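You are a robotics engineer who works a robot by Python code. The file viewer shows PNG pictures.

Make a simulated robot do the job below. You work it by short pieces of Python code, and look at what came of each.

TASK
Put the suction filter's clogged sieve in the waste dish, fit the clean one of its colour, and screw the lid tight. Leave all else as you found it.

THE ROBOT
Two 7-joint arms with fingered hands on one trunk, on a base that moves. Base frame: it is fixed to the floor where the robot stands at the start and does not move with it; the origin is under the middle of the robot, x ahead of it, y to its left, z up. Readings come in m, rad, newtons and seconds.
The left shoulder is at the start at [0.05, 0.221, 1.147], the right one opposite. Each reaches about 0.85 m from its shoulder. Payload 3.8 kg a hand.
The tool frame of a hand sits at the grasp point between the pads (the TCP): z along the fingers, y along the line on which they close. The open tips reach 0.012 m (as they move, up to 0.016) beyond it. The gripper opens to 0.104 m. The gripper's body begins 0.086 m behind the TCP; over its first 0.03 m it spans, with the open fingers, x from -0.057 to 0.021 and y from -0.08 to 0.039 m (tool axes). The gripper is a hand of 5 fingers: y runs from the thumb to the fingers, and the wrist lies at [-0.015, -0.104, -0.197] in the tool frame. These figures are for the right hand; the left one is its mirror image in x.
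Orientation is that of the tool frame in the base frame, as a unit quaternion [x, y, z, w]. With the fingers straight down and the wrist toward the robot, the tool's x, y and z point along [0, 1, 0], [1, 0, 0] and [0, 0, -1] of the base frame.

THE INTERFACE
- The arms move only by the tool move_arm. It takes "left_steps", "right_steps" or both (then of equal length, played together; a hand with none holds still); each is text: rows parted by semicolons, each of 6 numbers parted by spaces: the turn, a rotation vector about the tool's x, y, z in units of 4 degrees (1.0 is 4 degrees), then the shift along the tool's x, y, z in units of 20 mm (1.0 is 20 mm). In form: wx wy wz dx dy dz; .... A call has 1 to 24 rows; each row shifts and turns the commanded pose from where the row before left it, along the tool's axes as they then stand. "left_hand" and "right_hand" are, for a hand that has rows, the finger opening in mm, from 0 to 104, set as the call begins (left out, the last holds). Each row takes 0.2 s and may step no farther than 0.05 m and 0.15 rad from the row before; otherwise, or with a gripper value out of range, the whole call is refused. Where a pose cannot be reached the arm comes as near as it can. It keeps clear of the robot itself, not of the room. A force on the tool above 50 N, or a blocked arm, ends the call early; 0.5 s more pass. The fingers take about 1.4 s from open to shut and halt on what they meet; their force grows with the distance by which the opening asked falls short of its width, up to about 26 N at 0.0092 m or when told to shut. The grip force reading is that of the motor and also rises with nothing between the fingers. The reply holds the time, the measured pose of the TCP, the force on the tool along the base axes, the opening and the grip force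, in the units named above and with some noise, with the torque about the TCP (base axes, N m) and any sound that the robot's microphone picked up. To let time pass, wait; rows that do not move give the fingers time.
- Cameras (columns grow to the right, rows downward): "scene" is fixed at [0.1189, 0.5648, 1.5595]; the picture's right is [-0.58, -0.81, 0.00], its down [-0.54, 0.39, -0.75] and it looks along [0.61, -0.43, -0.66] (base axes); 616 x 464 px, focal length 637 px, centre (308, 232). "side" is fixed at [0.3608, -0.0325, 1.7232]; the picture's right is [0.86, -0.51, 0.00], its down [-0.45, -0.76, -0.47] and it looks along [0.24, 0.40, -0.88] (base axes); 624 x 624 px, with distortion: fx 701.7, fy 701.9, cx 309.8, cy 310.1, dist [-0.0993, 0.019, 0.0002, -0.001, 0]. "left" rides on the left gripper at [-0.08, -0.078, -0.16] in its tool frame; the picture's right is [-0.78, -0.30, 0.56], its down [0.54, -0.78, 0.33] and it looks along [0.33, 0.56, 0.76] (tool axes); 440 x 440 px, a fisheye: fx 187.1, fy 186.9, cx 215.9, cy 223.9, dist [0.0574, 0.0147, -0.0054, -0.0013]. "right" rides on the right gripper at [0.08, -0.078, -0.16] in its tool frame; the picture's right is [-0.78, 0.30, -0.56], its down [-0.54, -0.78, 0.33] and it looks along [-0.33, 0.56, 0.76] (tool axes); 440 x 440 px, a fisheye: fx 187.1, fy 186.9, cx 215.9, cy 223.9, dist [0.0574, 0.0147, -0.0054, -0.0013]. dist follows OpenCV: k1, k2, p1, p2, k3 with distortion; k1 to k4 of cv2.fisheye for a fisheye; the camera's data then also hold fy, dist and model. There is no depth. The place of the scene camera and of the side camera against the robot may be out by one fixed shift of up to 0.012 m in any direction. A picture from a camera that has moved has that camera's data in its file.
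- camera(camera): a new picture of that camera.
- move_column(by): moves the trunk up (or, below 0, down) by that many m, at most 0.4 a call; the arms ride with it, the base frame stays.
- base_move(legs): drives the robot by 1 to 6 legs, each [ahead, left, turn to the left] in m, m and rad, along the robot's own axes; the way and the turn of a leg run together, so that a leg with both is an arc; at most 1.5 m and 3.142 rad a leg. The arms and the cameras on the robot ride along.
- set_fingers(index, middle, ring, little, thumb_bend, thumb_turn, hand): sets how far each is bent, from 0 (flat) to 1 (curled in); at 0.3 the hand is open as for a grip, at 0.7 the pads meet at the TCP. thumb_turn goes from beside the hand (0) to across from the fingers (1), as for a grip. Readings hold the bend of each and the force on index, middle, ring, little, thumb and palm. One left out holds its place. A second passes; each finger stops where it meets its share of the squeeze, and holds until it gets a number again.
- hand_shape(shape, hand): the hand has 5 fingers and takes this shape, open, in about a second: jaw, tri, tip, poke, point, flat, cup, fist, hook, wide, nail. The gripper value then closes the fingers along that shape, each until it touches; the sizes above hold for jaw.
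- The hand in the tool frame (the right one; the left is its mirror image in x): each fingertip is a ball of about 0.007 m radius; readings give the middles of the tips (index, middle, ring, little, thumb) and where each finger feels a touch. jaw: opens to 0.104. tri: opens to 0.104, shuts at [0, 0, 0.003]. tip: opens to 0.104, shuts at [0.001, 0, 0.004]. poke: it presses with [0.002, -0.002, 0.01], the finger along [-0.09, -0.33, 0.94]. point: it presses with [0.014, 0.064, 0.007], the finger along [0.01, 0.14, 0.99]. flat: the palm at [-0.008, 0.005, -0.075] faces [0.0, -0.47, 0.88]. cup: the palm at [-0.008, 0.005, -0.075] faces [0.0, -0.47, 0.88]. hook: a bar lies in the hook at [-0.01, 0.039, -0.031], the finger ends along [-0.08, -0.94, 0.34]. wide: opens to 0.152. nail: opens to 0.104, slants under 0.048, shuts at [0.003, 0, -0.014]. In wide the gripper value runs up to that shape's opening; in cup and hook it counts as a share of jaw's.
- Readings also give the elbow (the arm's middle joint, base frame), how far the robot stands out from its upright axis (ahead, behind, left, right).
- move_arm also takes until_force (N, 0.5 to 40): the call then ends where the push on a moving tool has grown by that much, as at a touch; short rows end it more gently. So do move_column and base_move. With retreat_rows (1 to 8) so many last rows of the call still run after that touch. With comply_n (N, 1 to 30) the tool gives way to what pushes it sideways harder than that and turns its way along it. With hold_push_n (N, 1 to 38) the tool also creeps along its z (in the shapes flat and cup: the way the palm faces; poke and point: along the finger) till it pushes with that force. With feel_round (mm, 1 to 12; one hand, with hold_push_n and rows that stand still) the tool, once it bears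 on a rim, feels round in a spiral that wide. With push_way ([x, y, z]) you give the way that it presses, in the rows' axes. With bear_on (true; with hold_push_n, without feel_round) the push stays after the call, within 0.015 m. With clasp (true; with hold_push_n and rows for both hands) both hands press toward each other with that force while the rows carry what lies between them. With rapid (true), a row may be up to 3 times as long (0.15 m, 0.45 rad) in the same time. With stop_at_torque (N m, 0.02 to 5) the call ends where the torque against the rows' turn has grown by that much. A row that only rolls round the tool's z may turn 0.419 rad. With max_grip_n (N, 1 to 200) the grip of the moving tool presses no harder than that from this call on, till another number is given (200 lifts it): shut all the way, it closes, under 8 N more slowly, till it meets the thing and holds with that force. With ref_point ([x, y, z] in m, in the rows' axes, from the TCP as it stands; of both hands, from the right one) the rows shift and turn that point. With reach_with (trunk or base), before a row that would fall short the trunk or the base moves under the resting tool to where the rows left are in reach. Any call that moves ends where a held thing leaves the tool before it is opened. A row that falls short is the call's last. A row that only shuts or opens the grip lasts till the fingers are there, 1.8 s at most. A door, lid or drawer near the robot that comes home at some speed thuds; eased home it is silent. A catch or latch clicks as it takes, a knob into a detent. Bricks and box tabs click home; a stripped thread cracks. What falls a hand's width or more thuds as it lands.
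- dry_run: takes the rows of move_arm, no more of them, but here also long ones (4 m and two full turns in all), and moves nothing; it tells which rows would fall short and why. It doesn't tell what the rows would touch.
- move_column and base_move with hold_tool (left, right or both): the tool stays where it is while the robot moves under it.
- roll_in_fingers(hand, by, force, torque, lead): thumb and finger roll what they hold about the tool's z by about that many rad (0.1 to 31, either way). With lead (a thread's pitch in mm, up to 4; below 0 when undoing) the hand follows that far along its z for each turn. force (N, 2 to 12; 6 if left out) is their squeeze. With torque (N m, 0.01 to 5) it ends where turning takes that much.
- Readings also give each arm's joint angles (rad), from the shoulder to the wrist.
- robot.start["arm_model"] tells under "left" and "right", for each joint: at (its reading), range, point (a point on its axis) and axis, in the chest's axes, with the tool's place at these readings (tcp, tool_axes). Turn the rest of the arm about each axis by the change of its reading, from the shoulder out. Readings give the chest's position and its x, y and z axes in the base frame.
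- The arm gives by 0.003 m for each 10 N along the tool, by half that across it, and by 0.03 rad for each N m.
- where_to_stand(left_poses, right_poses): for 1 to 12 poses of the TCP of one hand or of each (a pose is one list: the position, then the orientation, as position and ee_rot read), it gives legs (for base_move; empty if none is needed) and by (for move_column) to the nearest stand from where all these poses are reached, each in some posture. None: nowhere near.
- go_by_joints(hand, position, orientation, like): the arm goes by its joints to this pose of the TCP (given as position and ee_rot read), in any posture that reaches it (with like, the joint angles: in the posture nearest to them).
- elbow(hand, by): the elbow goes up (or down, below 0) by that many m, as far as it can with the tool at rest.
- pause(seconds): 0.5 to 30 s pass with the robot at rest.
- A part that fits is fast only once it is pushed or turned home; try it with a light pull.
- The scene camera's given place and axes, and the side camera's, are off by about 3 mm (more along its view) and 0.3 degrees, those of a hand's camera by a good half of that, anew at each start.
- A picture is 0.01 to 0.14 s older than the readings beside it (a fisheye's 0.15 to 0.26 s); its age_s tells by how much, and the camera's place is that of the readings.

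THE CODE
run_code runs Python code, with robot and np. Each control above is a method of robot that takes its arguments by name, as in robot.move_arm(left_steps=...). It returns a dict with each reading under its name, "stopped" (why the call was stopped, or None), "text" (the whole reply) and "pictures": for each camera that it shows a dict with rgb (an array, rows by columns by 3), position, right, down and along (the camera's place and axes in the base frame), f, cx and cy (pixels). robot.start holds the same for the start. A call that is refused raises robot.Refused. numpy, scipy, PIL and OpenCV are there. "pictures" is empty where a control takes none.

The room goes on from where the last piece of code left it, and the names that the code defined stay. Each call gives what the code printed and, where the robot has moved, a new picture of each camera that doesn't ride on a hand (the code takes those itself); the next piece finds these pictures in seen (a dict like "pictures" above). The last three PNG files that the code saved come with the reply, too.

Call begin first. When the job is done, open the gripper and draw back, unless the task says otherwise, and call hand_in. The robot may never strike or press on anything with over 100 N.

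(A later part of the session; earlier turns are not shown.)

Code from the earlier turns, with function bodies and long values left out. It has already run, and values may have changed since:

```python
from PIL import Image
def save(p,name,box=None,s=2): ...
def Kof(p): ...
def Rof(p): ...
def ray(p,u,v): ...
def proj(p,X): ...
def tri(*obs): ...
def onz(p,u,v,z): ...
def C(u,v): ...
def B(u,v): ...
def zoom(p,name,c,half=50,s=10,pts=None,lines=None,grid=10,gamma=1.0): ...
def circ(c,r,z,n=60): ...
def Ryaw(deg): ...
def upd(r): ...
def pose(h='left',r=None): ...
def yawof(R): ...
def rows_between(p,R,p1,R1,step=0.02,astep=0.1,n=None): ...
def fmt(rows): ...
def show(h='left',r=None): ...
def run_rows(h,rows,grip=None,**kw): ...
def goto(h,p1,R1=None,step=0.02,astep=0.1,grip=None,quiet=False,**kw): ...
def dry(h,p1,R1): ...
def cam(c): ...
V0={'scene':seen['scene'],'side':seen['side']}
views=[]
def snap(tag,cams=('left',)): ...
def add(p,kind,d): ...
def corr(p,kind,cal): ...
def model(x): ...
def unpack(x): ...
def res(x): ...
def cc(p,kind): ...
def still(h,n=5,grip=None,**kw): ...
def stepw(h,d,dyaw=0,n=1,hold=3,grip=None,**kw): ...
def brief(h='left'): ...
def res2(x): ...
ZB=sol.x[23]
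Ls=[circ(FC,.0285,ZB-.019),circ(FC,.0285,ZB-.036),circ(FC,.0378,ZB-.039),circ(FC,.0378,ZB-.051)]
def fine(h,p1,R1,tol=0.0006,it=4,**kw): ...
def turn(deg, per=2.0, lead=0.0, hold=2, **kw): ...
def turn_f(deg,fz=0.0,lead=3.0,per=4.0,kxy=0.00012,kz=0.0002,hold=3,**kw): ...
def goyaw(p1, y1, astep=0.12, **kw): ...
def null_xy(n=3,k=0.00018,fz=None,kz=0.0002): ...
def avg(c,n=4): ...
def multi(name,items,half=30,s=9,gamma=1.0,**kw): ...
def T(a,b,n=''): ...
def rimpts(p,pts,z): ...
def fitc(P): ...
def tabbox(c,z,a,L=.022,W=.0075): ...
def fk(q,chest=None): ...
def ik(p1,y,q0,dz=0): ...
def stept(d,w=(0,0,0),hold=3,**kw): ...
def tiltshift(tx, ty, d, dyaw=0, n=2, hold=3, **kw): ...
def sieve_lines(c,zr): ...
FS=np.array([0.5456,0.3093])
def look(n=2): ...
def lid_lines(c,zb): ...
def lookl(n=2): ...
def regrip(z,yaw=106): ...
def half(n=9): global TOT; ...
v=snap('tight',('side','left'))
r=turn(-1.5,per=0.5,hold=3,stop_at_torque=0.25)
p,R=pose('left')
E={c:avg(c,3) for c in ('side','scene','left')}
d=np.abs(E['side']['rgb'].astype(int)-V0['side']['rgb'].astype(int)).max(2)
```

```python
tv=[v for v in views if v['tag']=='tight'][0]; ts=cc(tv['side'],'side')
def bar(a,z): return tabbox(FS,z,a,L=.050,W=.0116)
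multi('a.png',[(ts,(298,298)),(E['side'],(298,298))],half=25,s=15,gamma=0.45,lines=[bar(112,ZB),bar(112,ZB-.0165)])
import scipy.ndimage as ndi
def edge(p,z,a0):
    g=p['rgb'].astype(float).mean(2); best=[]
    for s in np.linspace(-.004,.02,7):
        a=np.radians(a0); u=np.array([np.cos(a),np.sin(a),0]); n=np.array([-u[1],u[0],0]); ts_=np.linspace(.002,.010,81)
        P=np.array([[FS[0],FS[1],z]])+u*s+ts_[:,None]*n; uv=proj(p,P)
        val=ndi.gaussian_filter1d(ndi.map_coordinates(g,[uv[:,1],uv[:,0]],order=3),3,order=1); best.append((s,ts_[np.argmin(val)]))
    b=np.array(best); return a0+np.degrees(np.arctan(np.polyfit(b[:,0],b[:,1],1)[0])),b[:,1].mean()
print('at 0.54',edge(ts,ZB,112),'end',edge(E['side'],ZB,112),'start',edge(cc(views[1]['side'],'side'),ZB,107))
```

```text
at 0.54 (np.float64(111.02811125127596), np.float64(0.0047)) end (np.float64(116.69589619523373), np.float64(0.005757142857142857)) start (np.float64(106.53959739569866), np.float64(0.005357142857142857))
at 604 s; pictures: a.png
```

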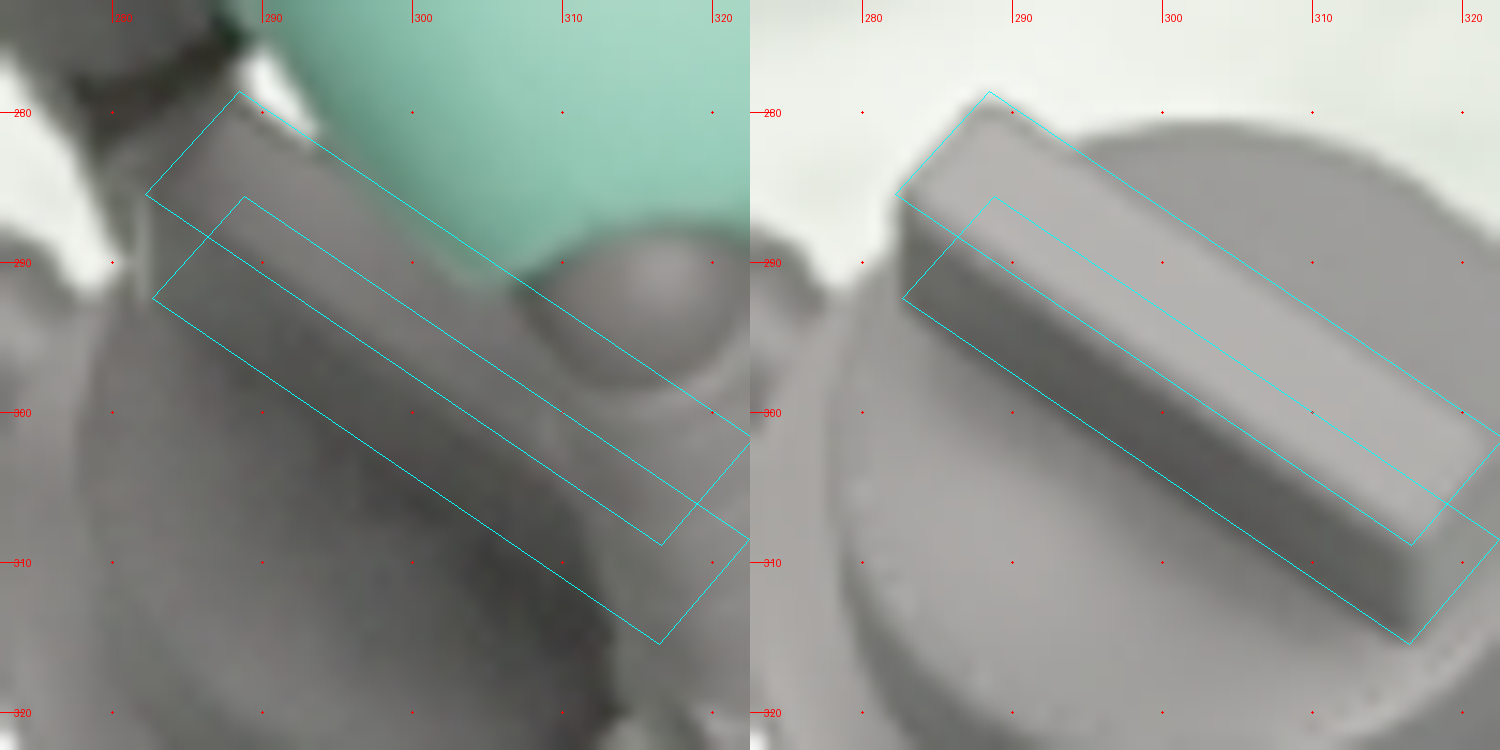

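```python
goto('left',[0.53,0.32,1.07],-40,step=0.02,quiet=True)
goto('left',[0.5448,0.3093,1.04],-50,step=0.01,quiet=True)
goto('left',[0.5448,0.3093,1.002],-50,step=0.006,until_force=5,quiet=True)
fine('left',[0.5448,0.3093,0.9998],-50,tol=0.001,it=3)
r=still('left',8,grip=0); brief()
b0=avg('side',2)
for i in range(10):
    r=turn(-1.5,per=0.5,hold=3)
    if r['left_wrist_torque'][2]>0.66: break
b1=avg('side',2)
still('left',6,grip=84); brief()
b2=avg('side',2)
ims=[zoom(b,None,(298,298),25,10,gamma=0.45,lines=[bar(112,ZB)]) for b in (b0,b1,b2)]
im=Image.new('RGB',(1500,500)); [im.paste(x,(500*i,0)) for i,x in enumerate(ims)]; im.save('a.png')
```

```text
p [0.5448 0.3097 1.0005] yaw -50.0 tilt [ 0.0044 -0.0005] mF [0.4, -0.3, -0.1] T [0.03, 0.02, -0.03] w 0.0859 ff [0.1, 0.0, 0.0, 0.0, 0.0, 0.0]  []
p [0.545  0.3096 1.0007] yaw -50.0 tilt [ 0.0051 -0.0024] mF [0.76, -0.08, -0.15] T [-0.11, -0.06, -0.04] w 0.0436 ff [13.8, 14.5, 0.0, 0.1, 26.2, 0.0]  []
p [0.5458 0.3103 1.0006] yaw -51.4 tilt [-0.0006 -0.0044] mF [0.92, 1.78, -0.01] T [-0.1, -0.09, 0.07] w 0.0434 ff [13.0, 13.8, 0.1, 0.0, 26.8, 0.0]  []
p [0.5461 0.3105 1.0005] yaw -52.7 tilt [ 0.0013 -0.0038] mF [2.11, 0.63, -0.88] T [-0.18, -0.17, 0.15] w 0.0432 ff [13.4, 13.3, 0.0, 0.1, 25.9, 0.1]  []
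p [0.5463 0.3104 1.0005] yaw -53.5 tilt [ 0.0012 -0.0101] mF [3.15, 0.95, -2.73] T [-0.14, -0.13, 0.34] w 0.0426 ff [13.7, 14.4, 0.0, 0.0, 25.9, 0.0]  []
p [0.5462 0.3104 1.0009] yaw -55.1 tilt [ 0.0043 -0.007 ] mF [2.77, 1.29, -2.95] T [-0.11, -0.13, 0.5] w 0.0425 ff [14.6, 13.8, 0.0, 0.0, 26.1, 0.0]  []
p [0.5462 0.3103 1.001 ] yaw -56.0 tilt [ 0.0037 -0.0052] mF [2.56, 0.56, -1.46] T [-0.1, -0.14, 0.68] w 0.0425 ff [14.8, 14.7, 0.0, 0.1, 26.6, 0.0]  []
p [0.5454 0.3102 1.0024] yaw -57.2 tilt [ 0.0025 -0.0014] mF [0.59, -0.02, -1.07] T [-0.03, 0.0, -0.01] w 0.084 ff [0.0, 0.1, 0.0, 0.0, 0.0, 0.0]  []
at 623 s; pictures: scene, side, a.png
```

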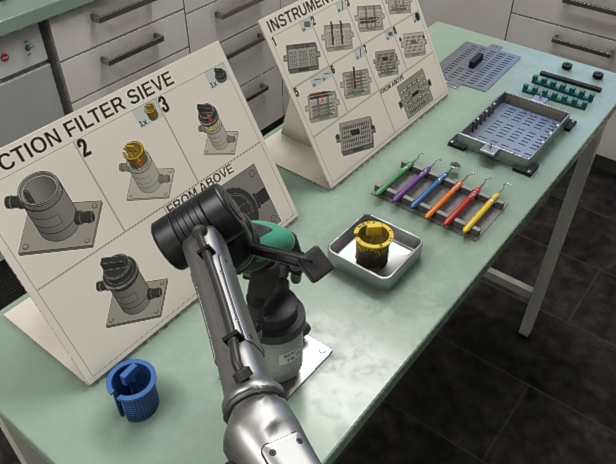

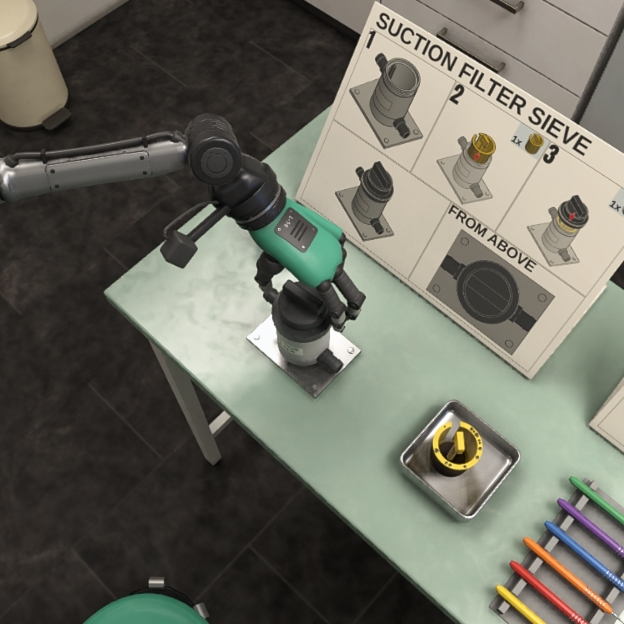

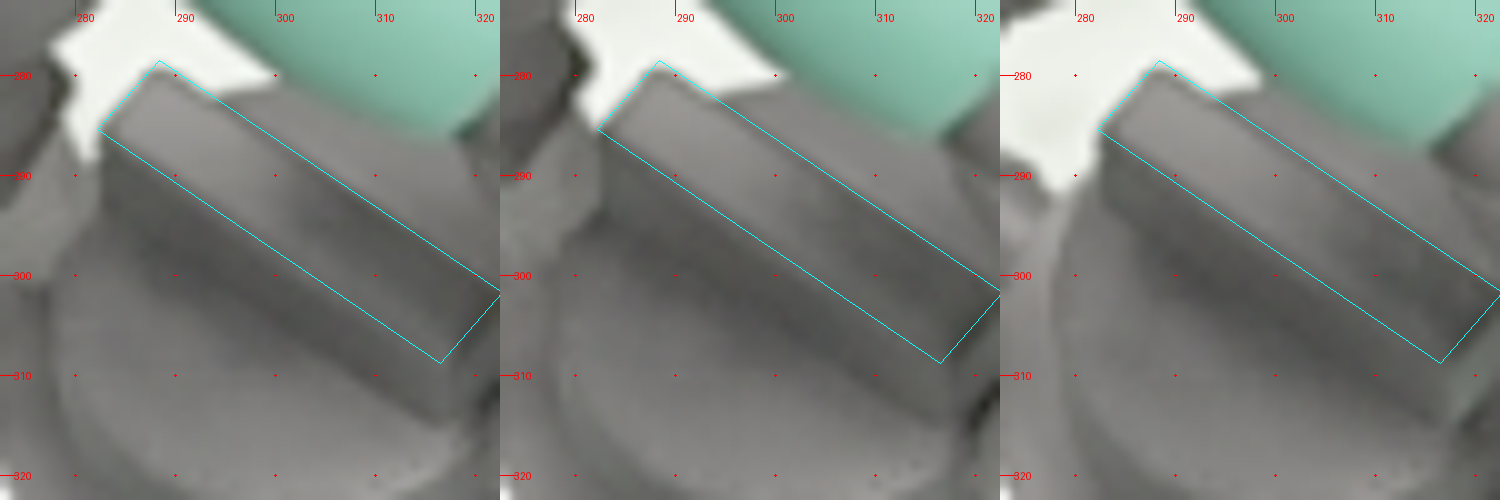

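```python
p,R=pose('left'); goto('left',p+[0,0,0.03],R,step=0.006,quiet=True); goto('left',p+[0,0,0.09],-50,step=0.015,quiet=True)
goto('left',[0.46,0.36,1.10],-10,step=0.02,quiet=True)
goto('left',[0.35,0.387,1.08],0,step=0.02,quiet=True,grip=100); brief()
upd(robot.pause(seconds=1))
E={c:avg(c,3) for c in ('side','scene','left')}
rowsI=[]
for c in ('side','scene'):
    d=np.abs(E[c]['rgb'].astype(int)-V0[c]['rgb'].astype(int)).max(2)
    Image.fromarray(np.hstack([E[c]['rgb'],np.repeat(np.clip(d*3,0,255)[...,None],3,2).astype(np.uint8)])).save(c+'_d.png')
save(E['left'],'a.png',None,2.2)
```

```text
p [0.349  0.385  1.0794] yaw -0.2 tilt [0.0028 0.0028] mF [-0.5, 0.2, -0.5] T [-0.01, 0.01, 0.01] w 0.0948 ff [0.0, 0.0, 0.0, 0.1, 0.1, 0.0]  []
at 631 s; pictures: scene, side, side_d.png, scene_d.png, a.png
```

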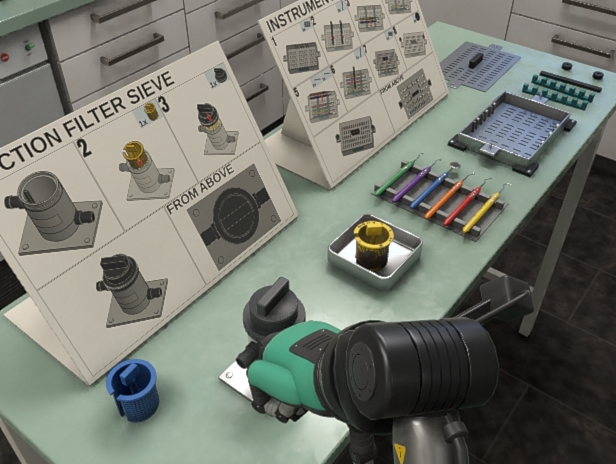

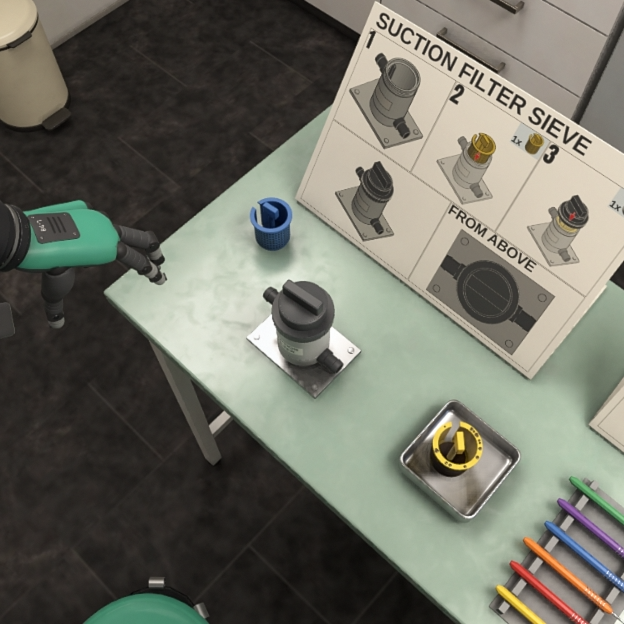

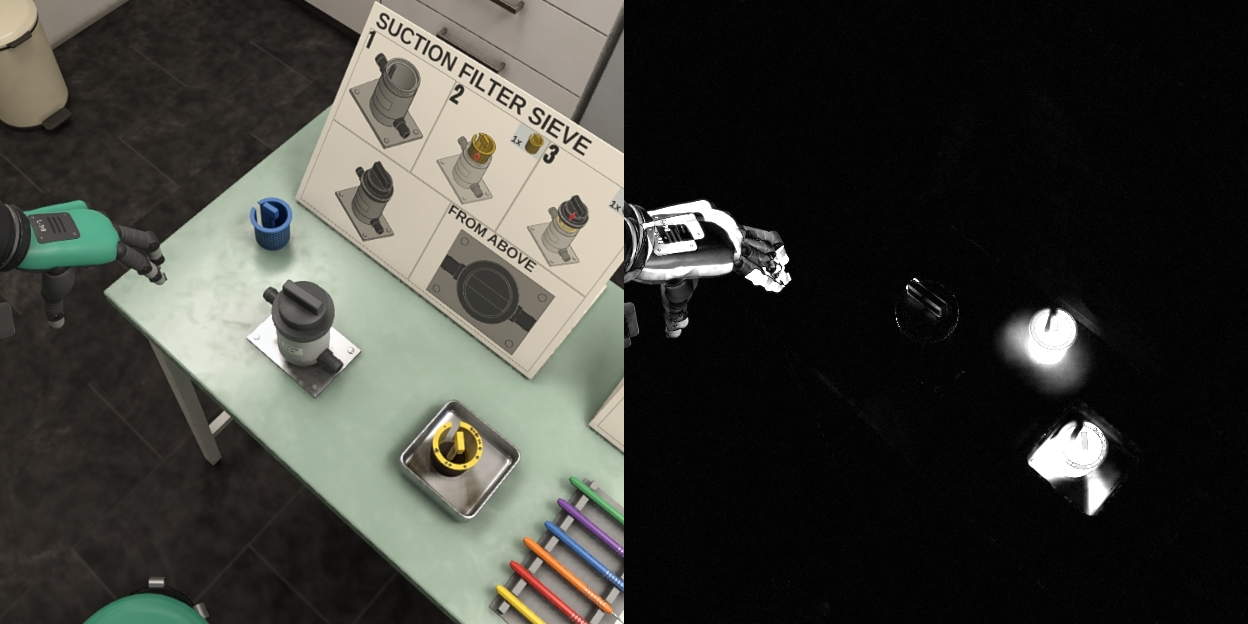

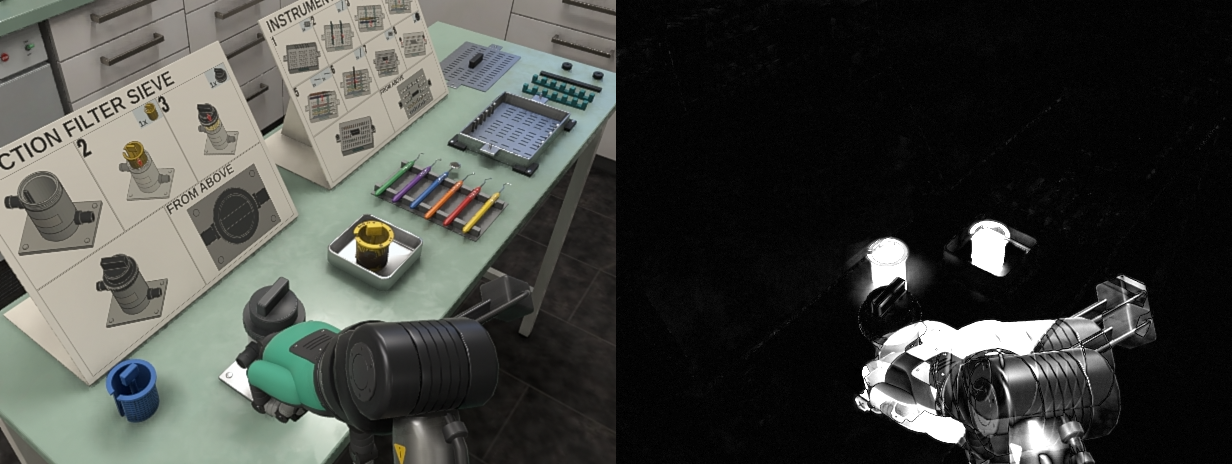

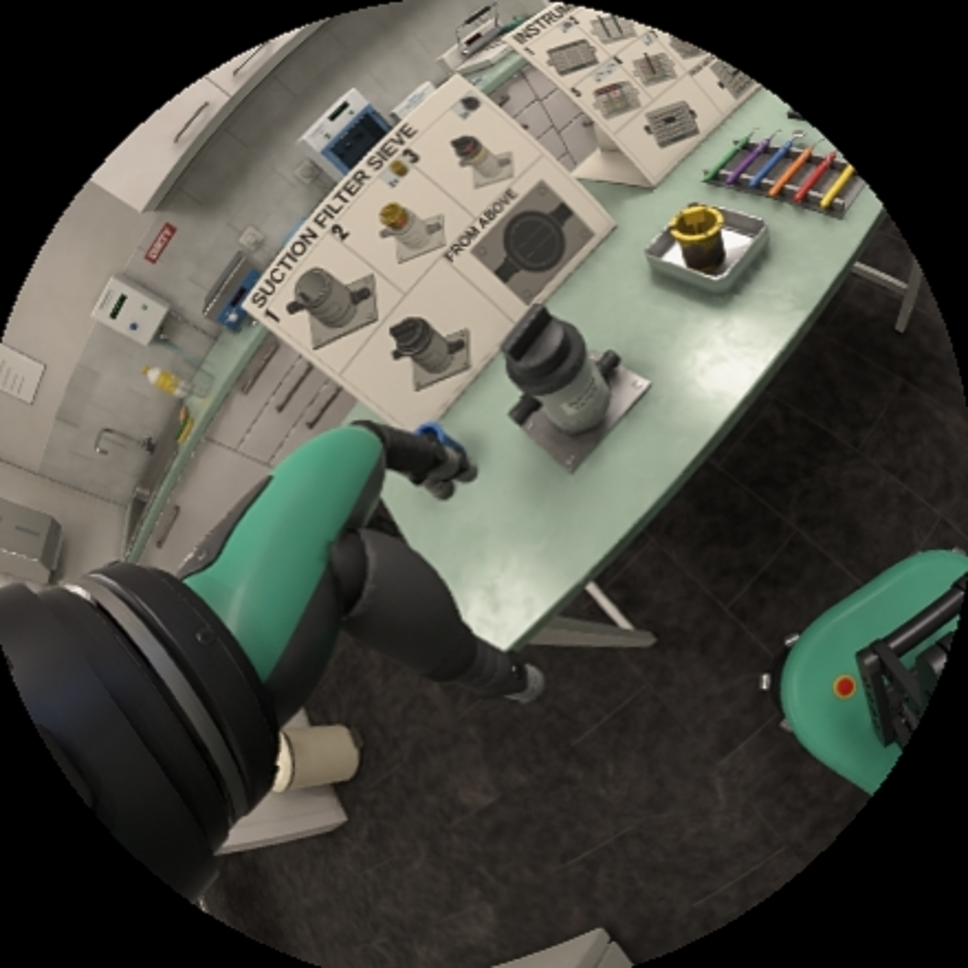

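Request:
hand_in()

```text
Handed in.
```

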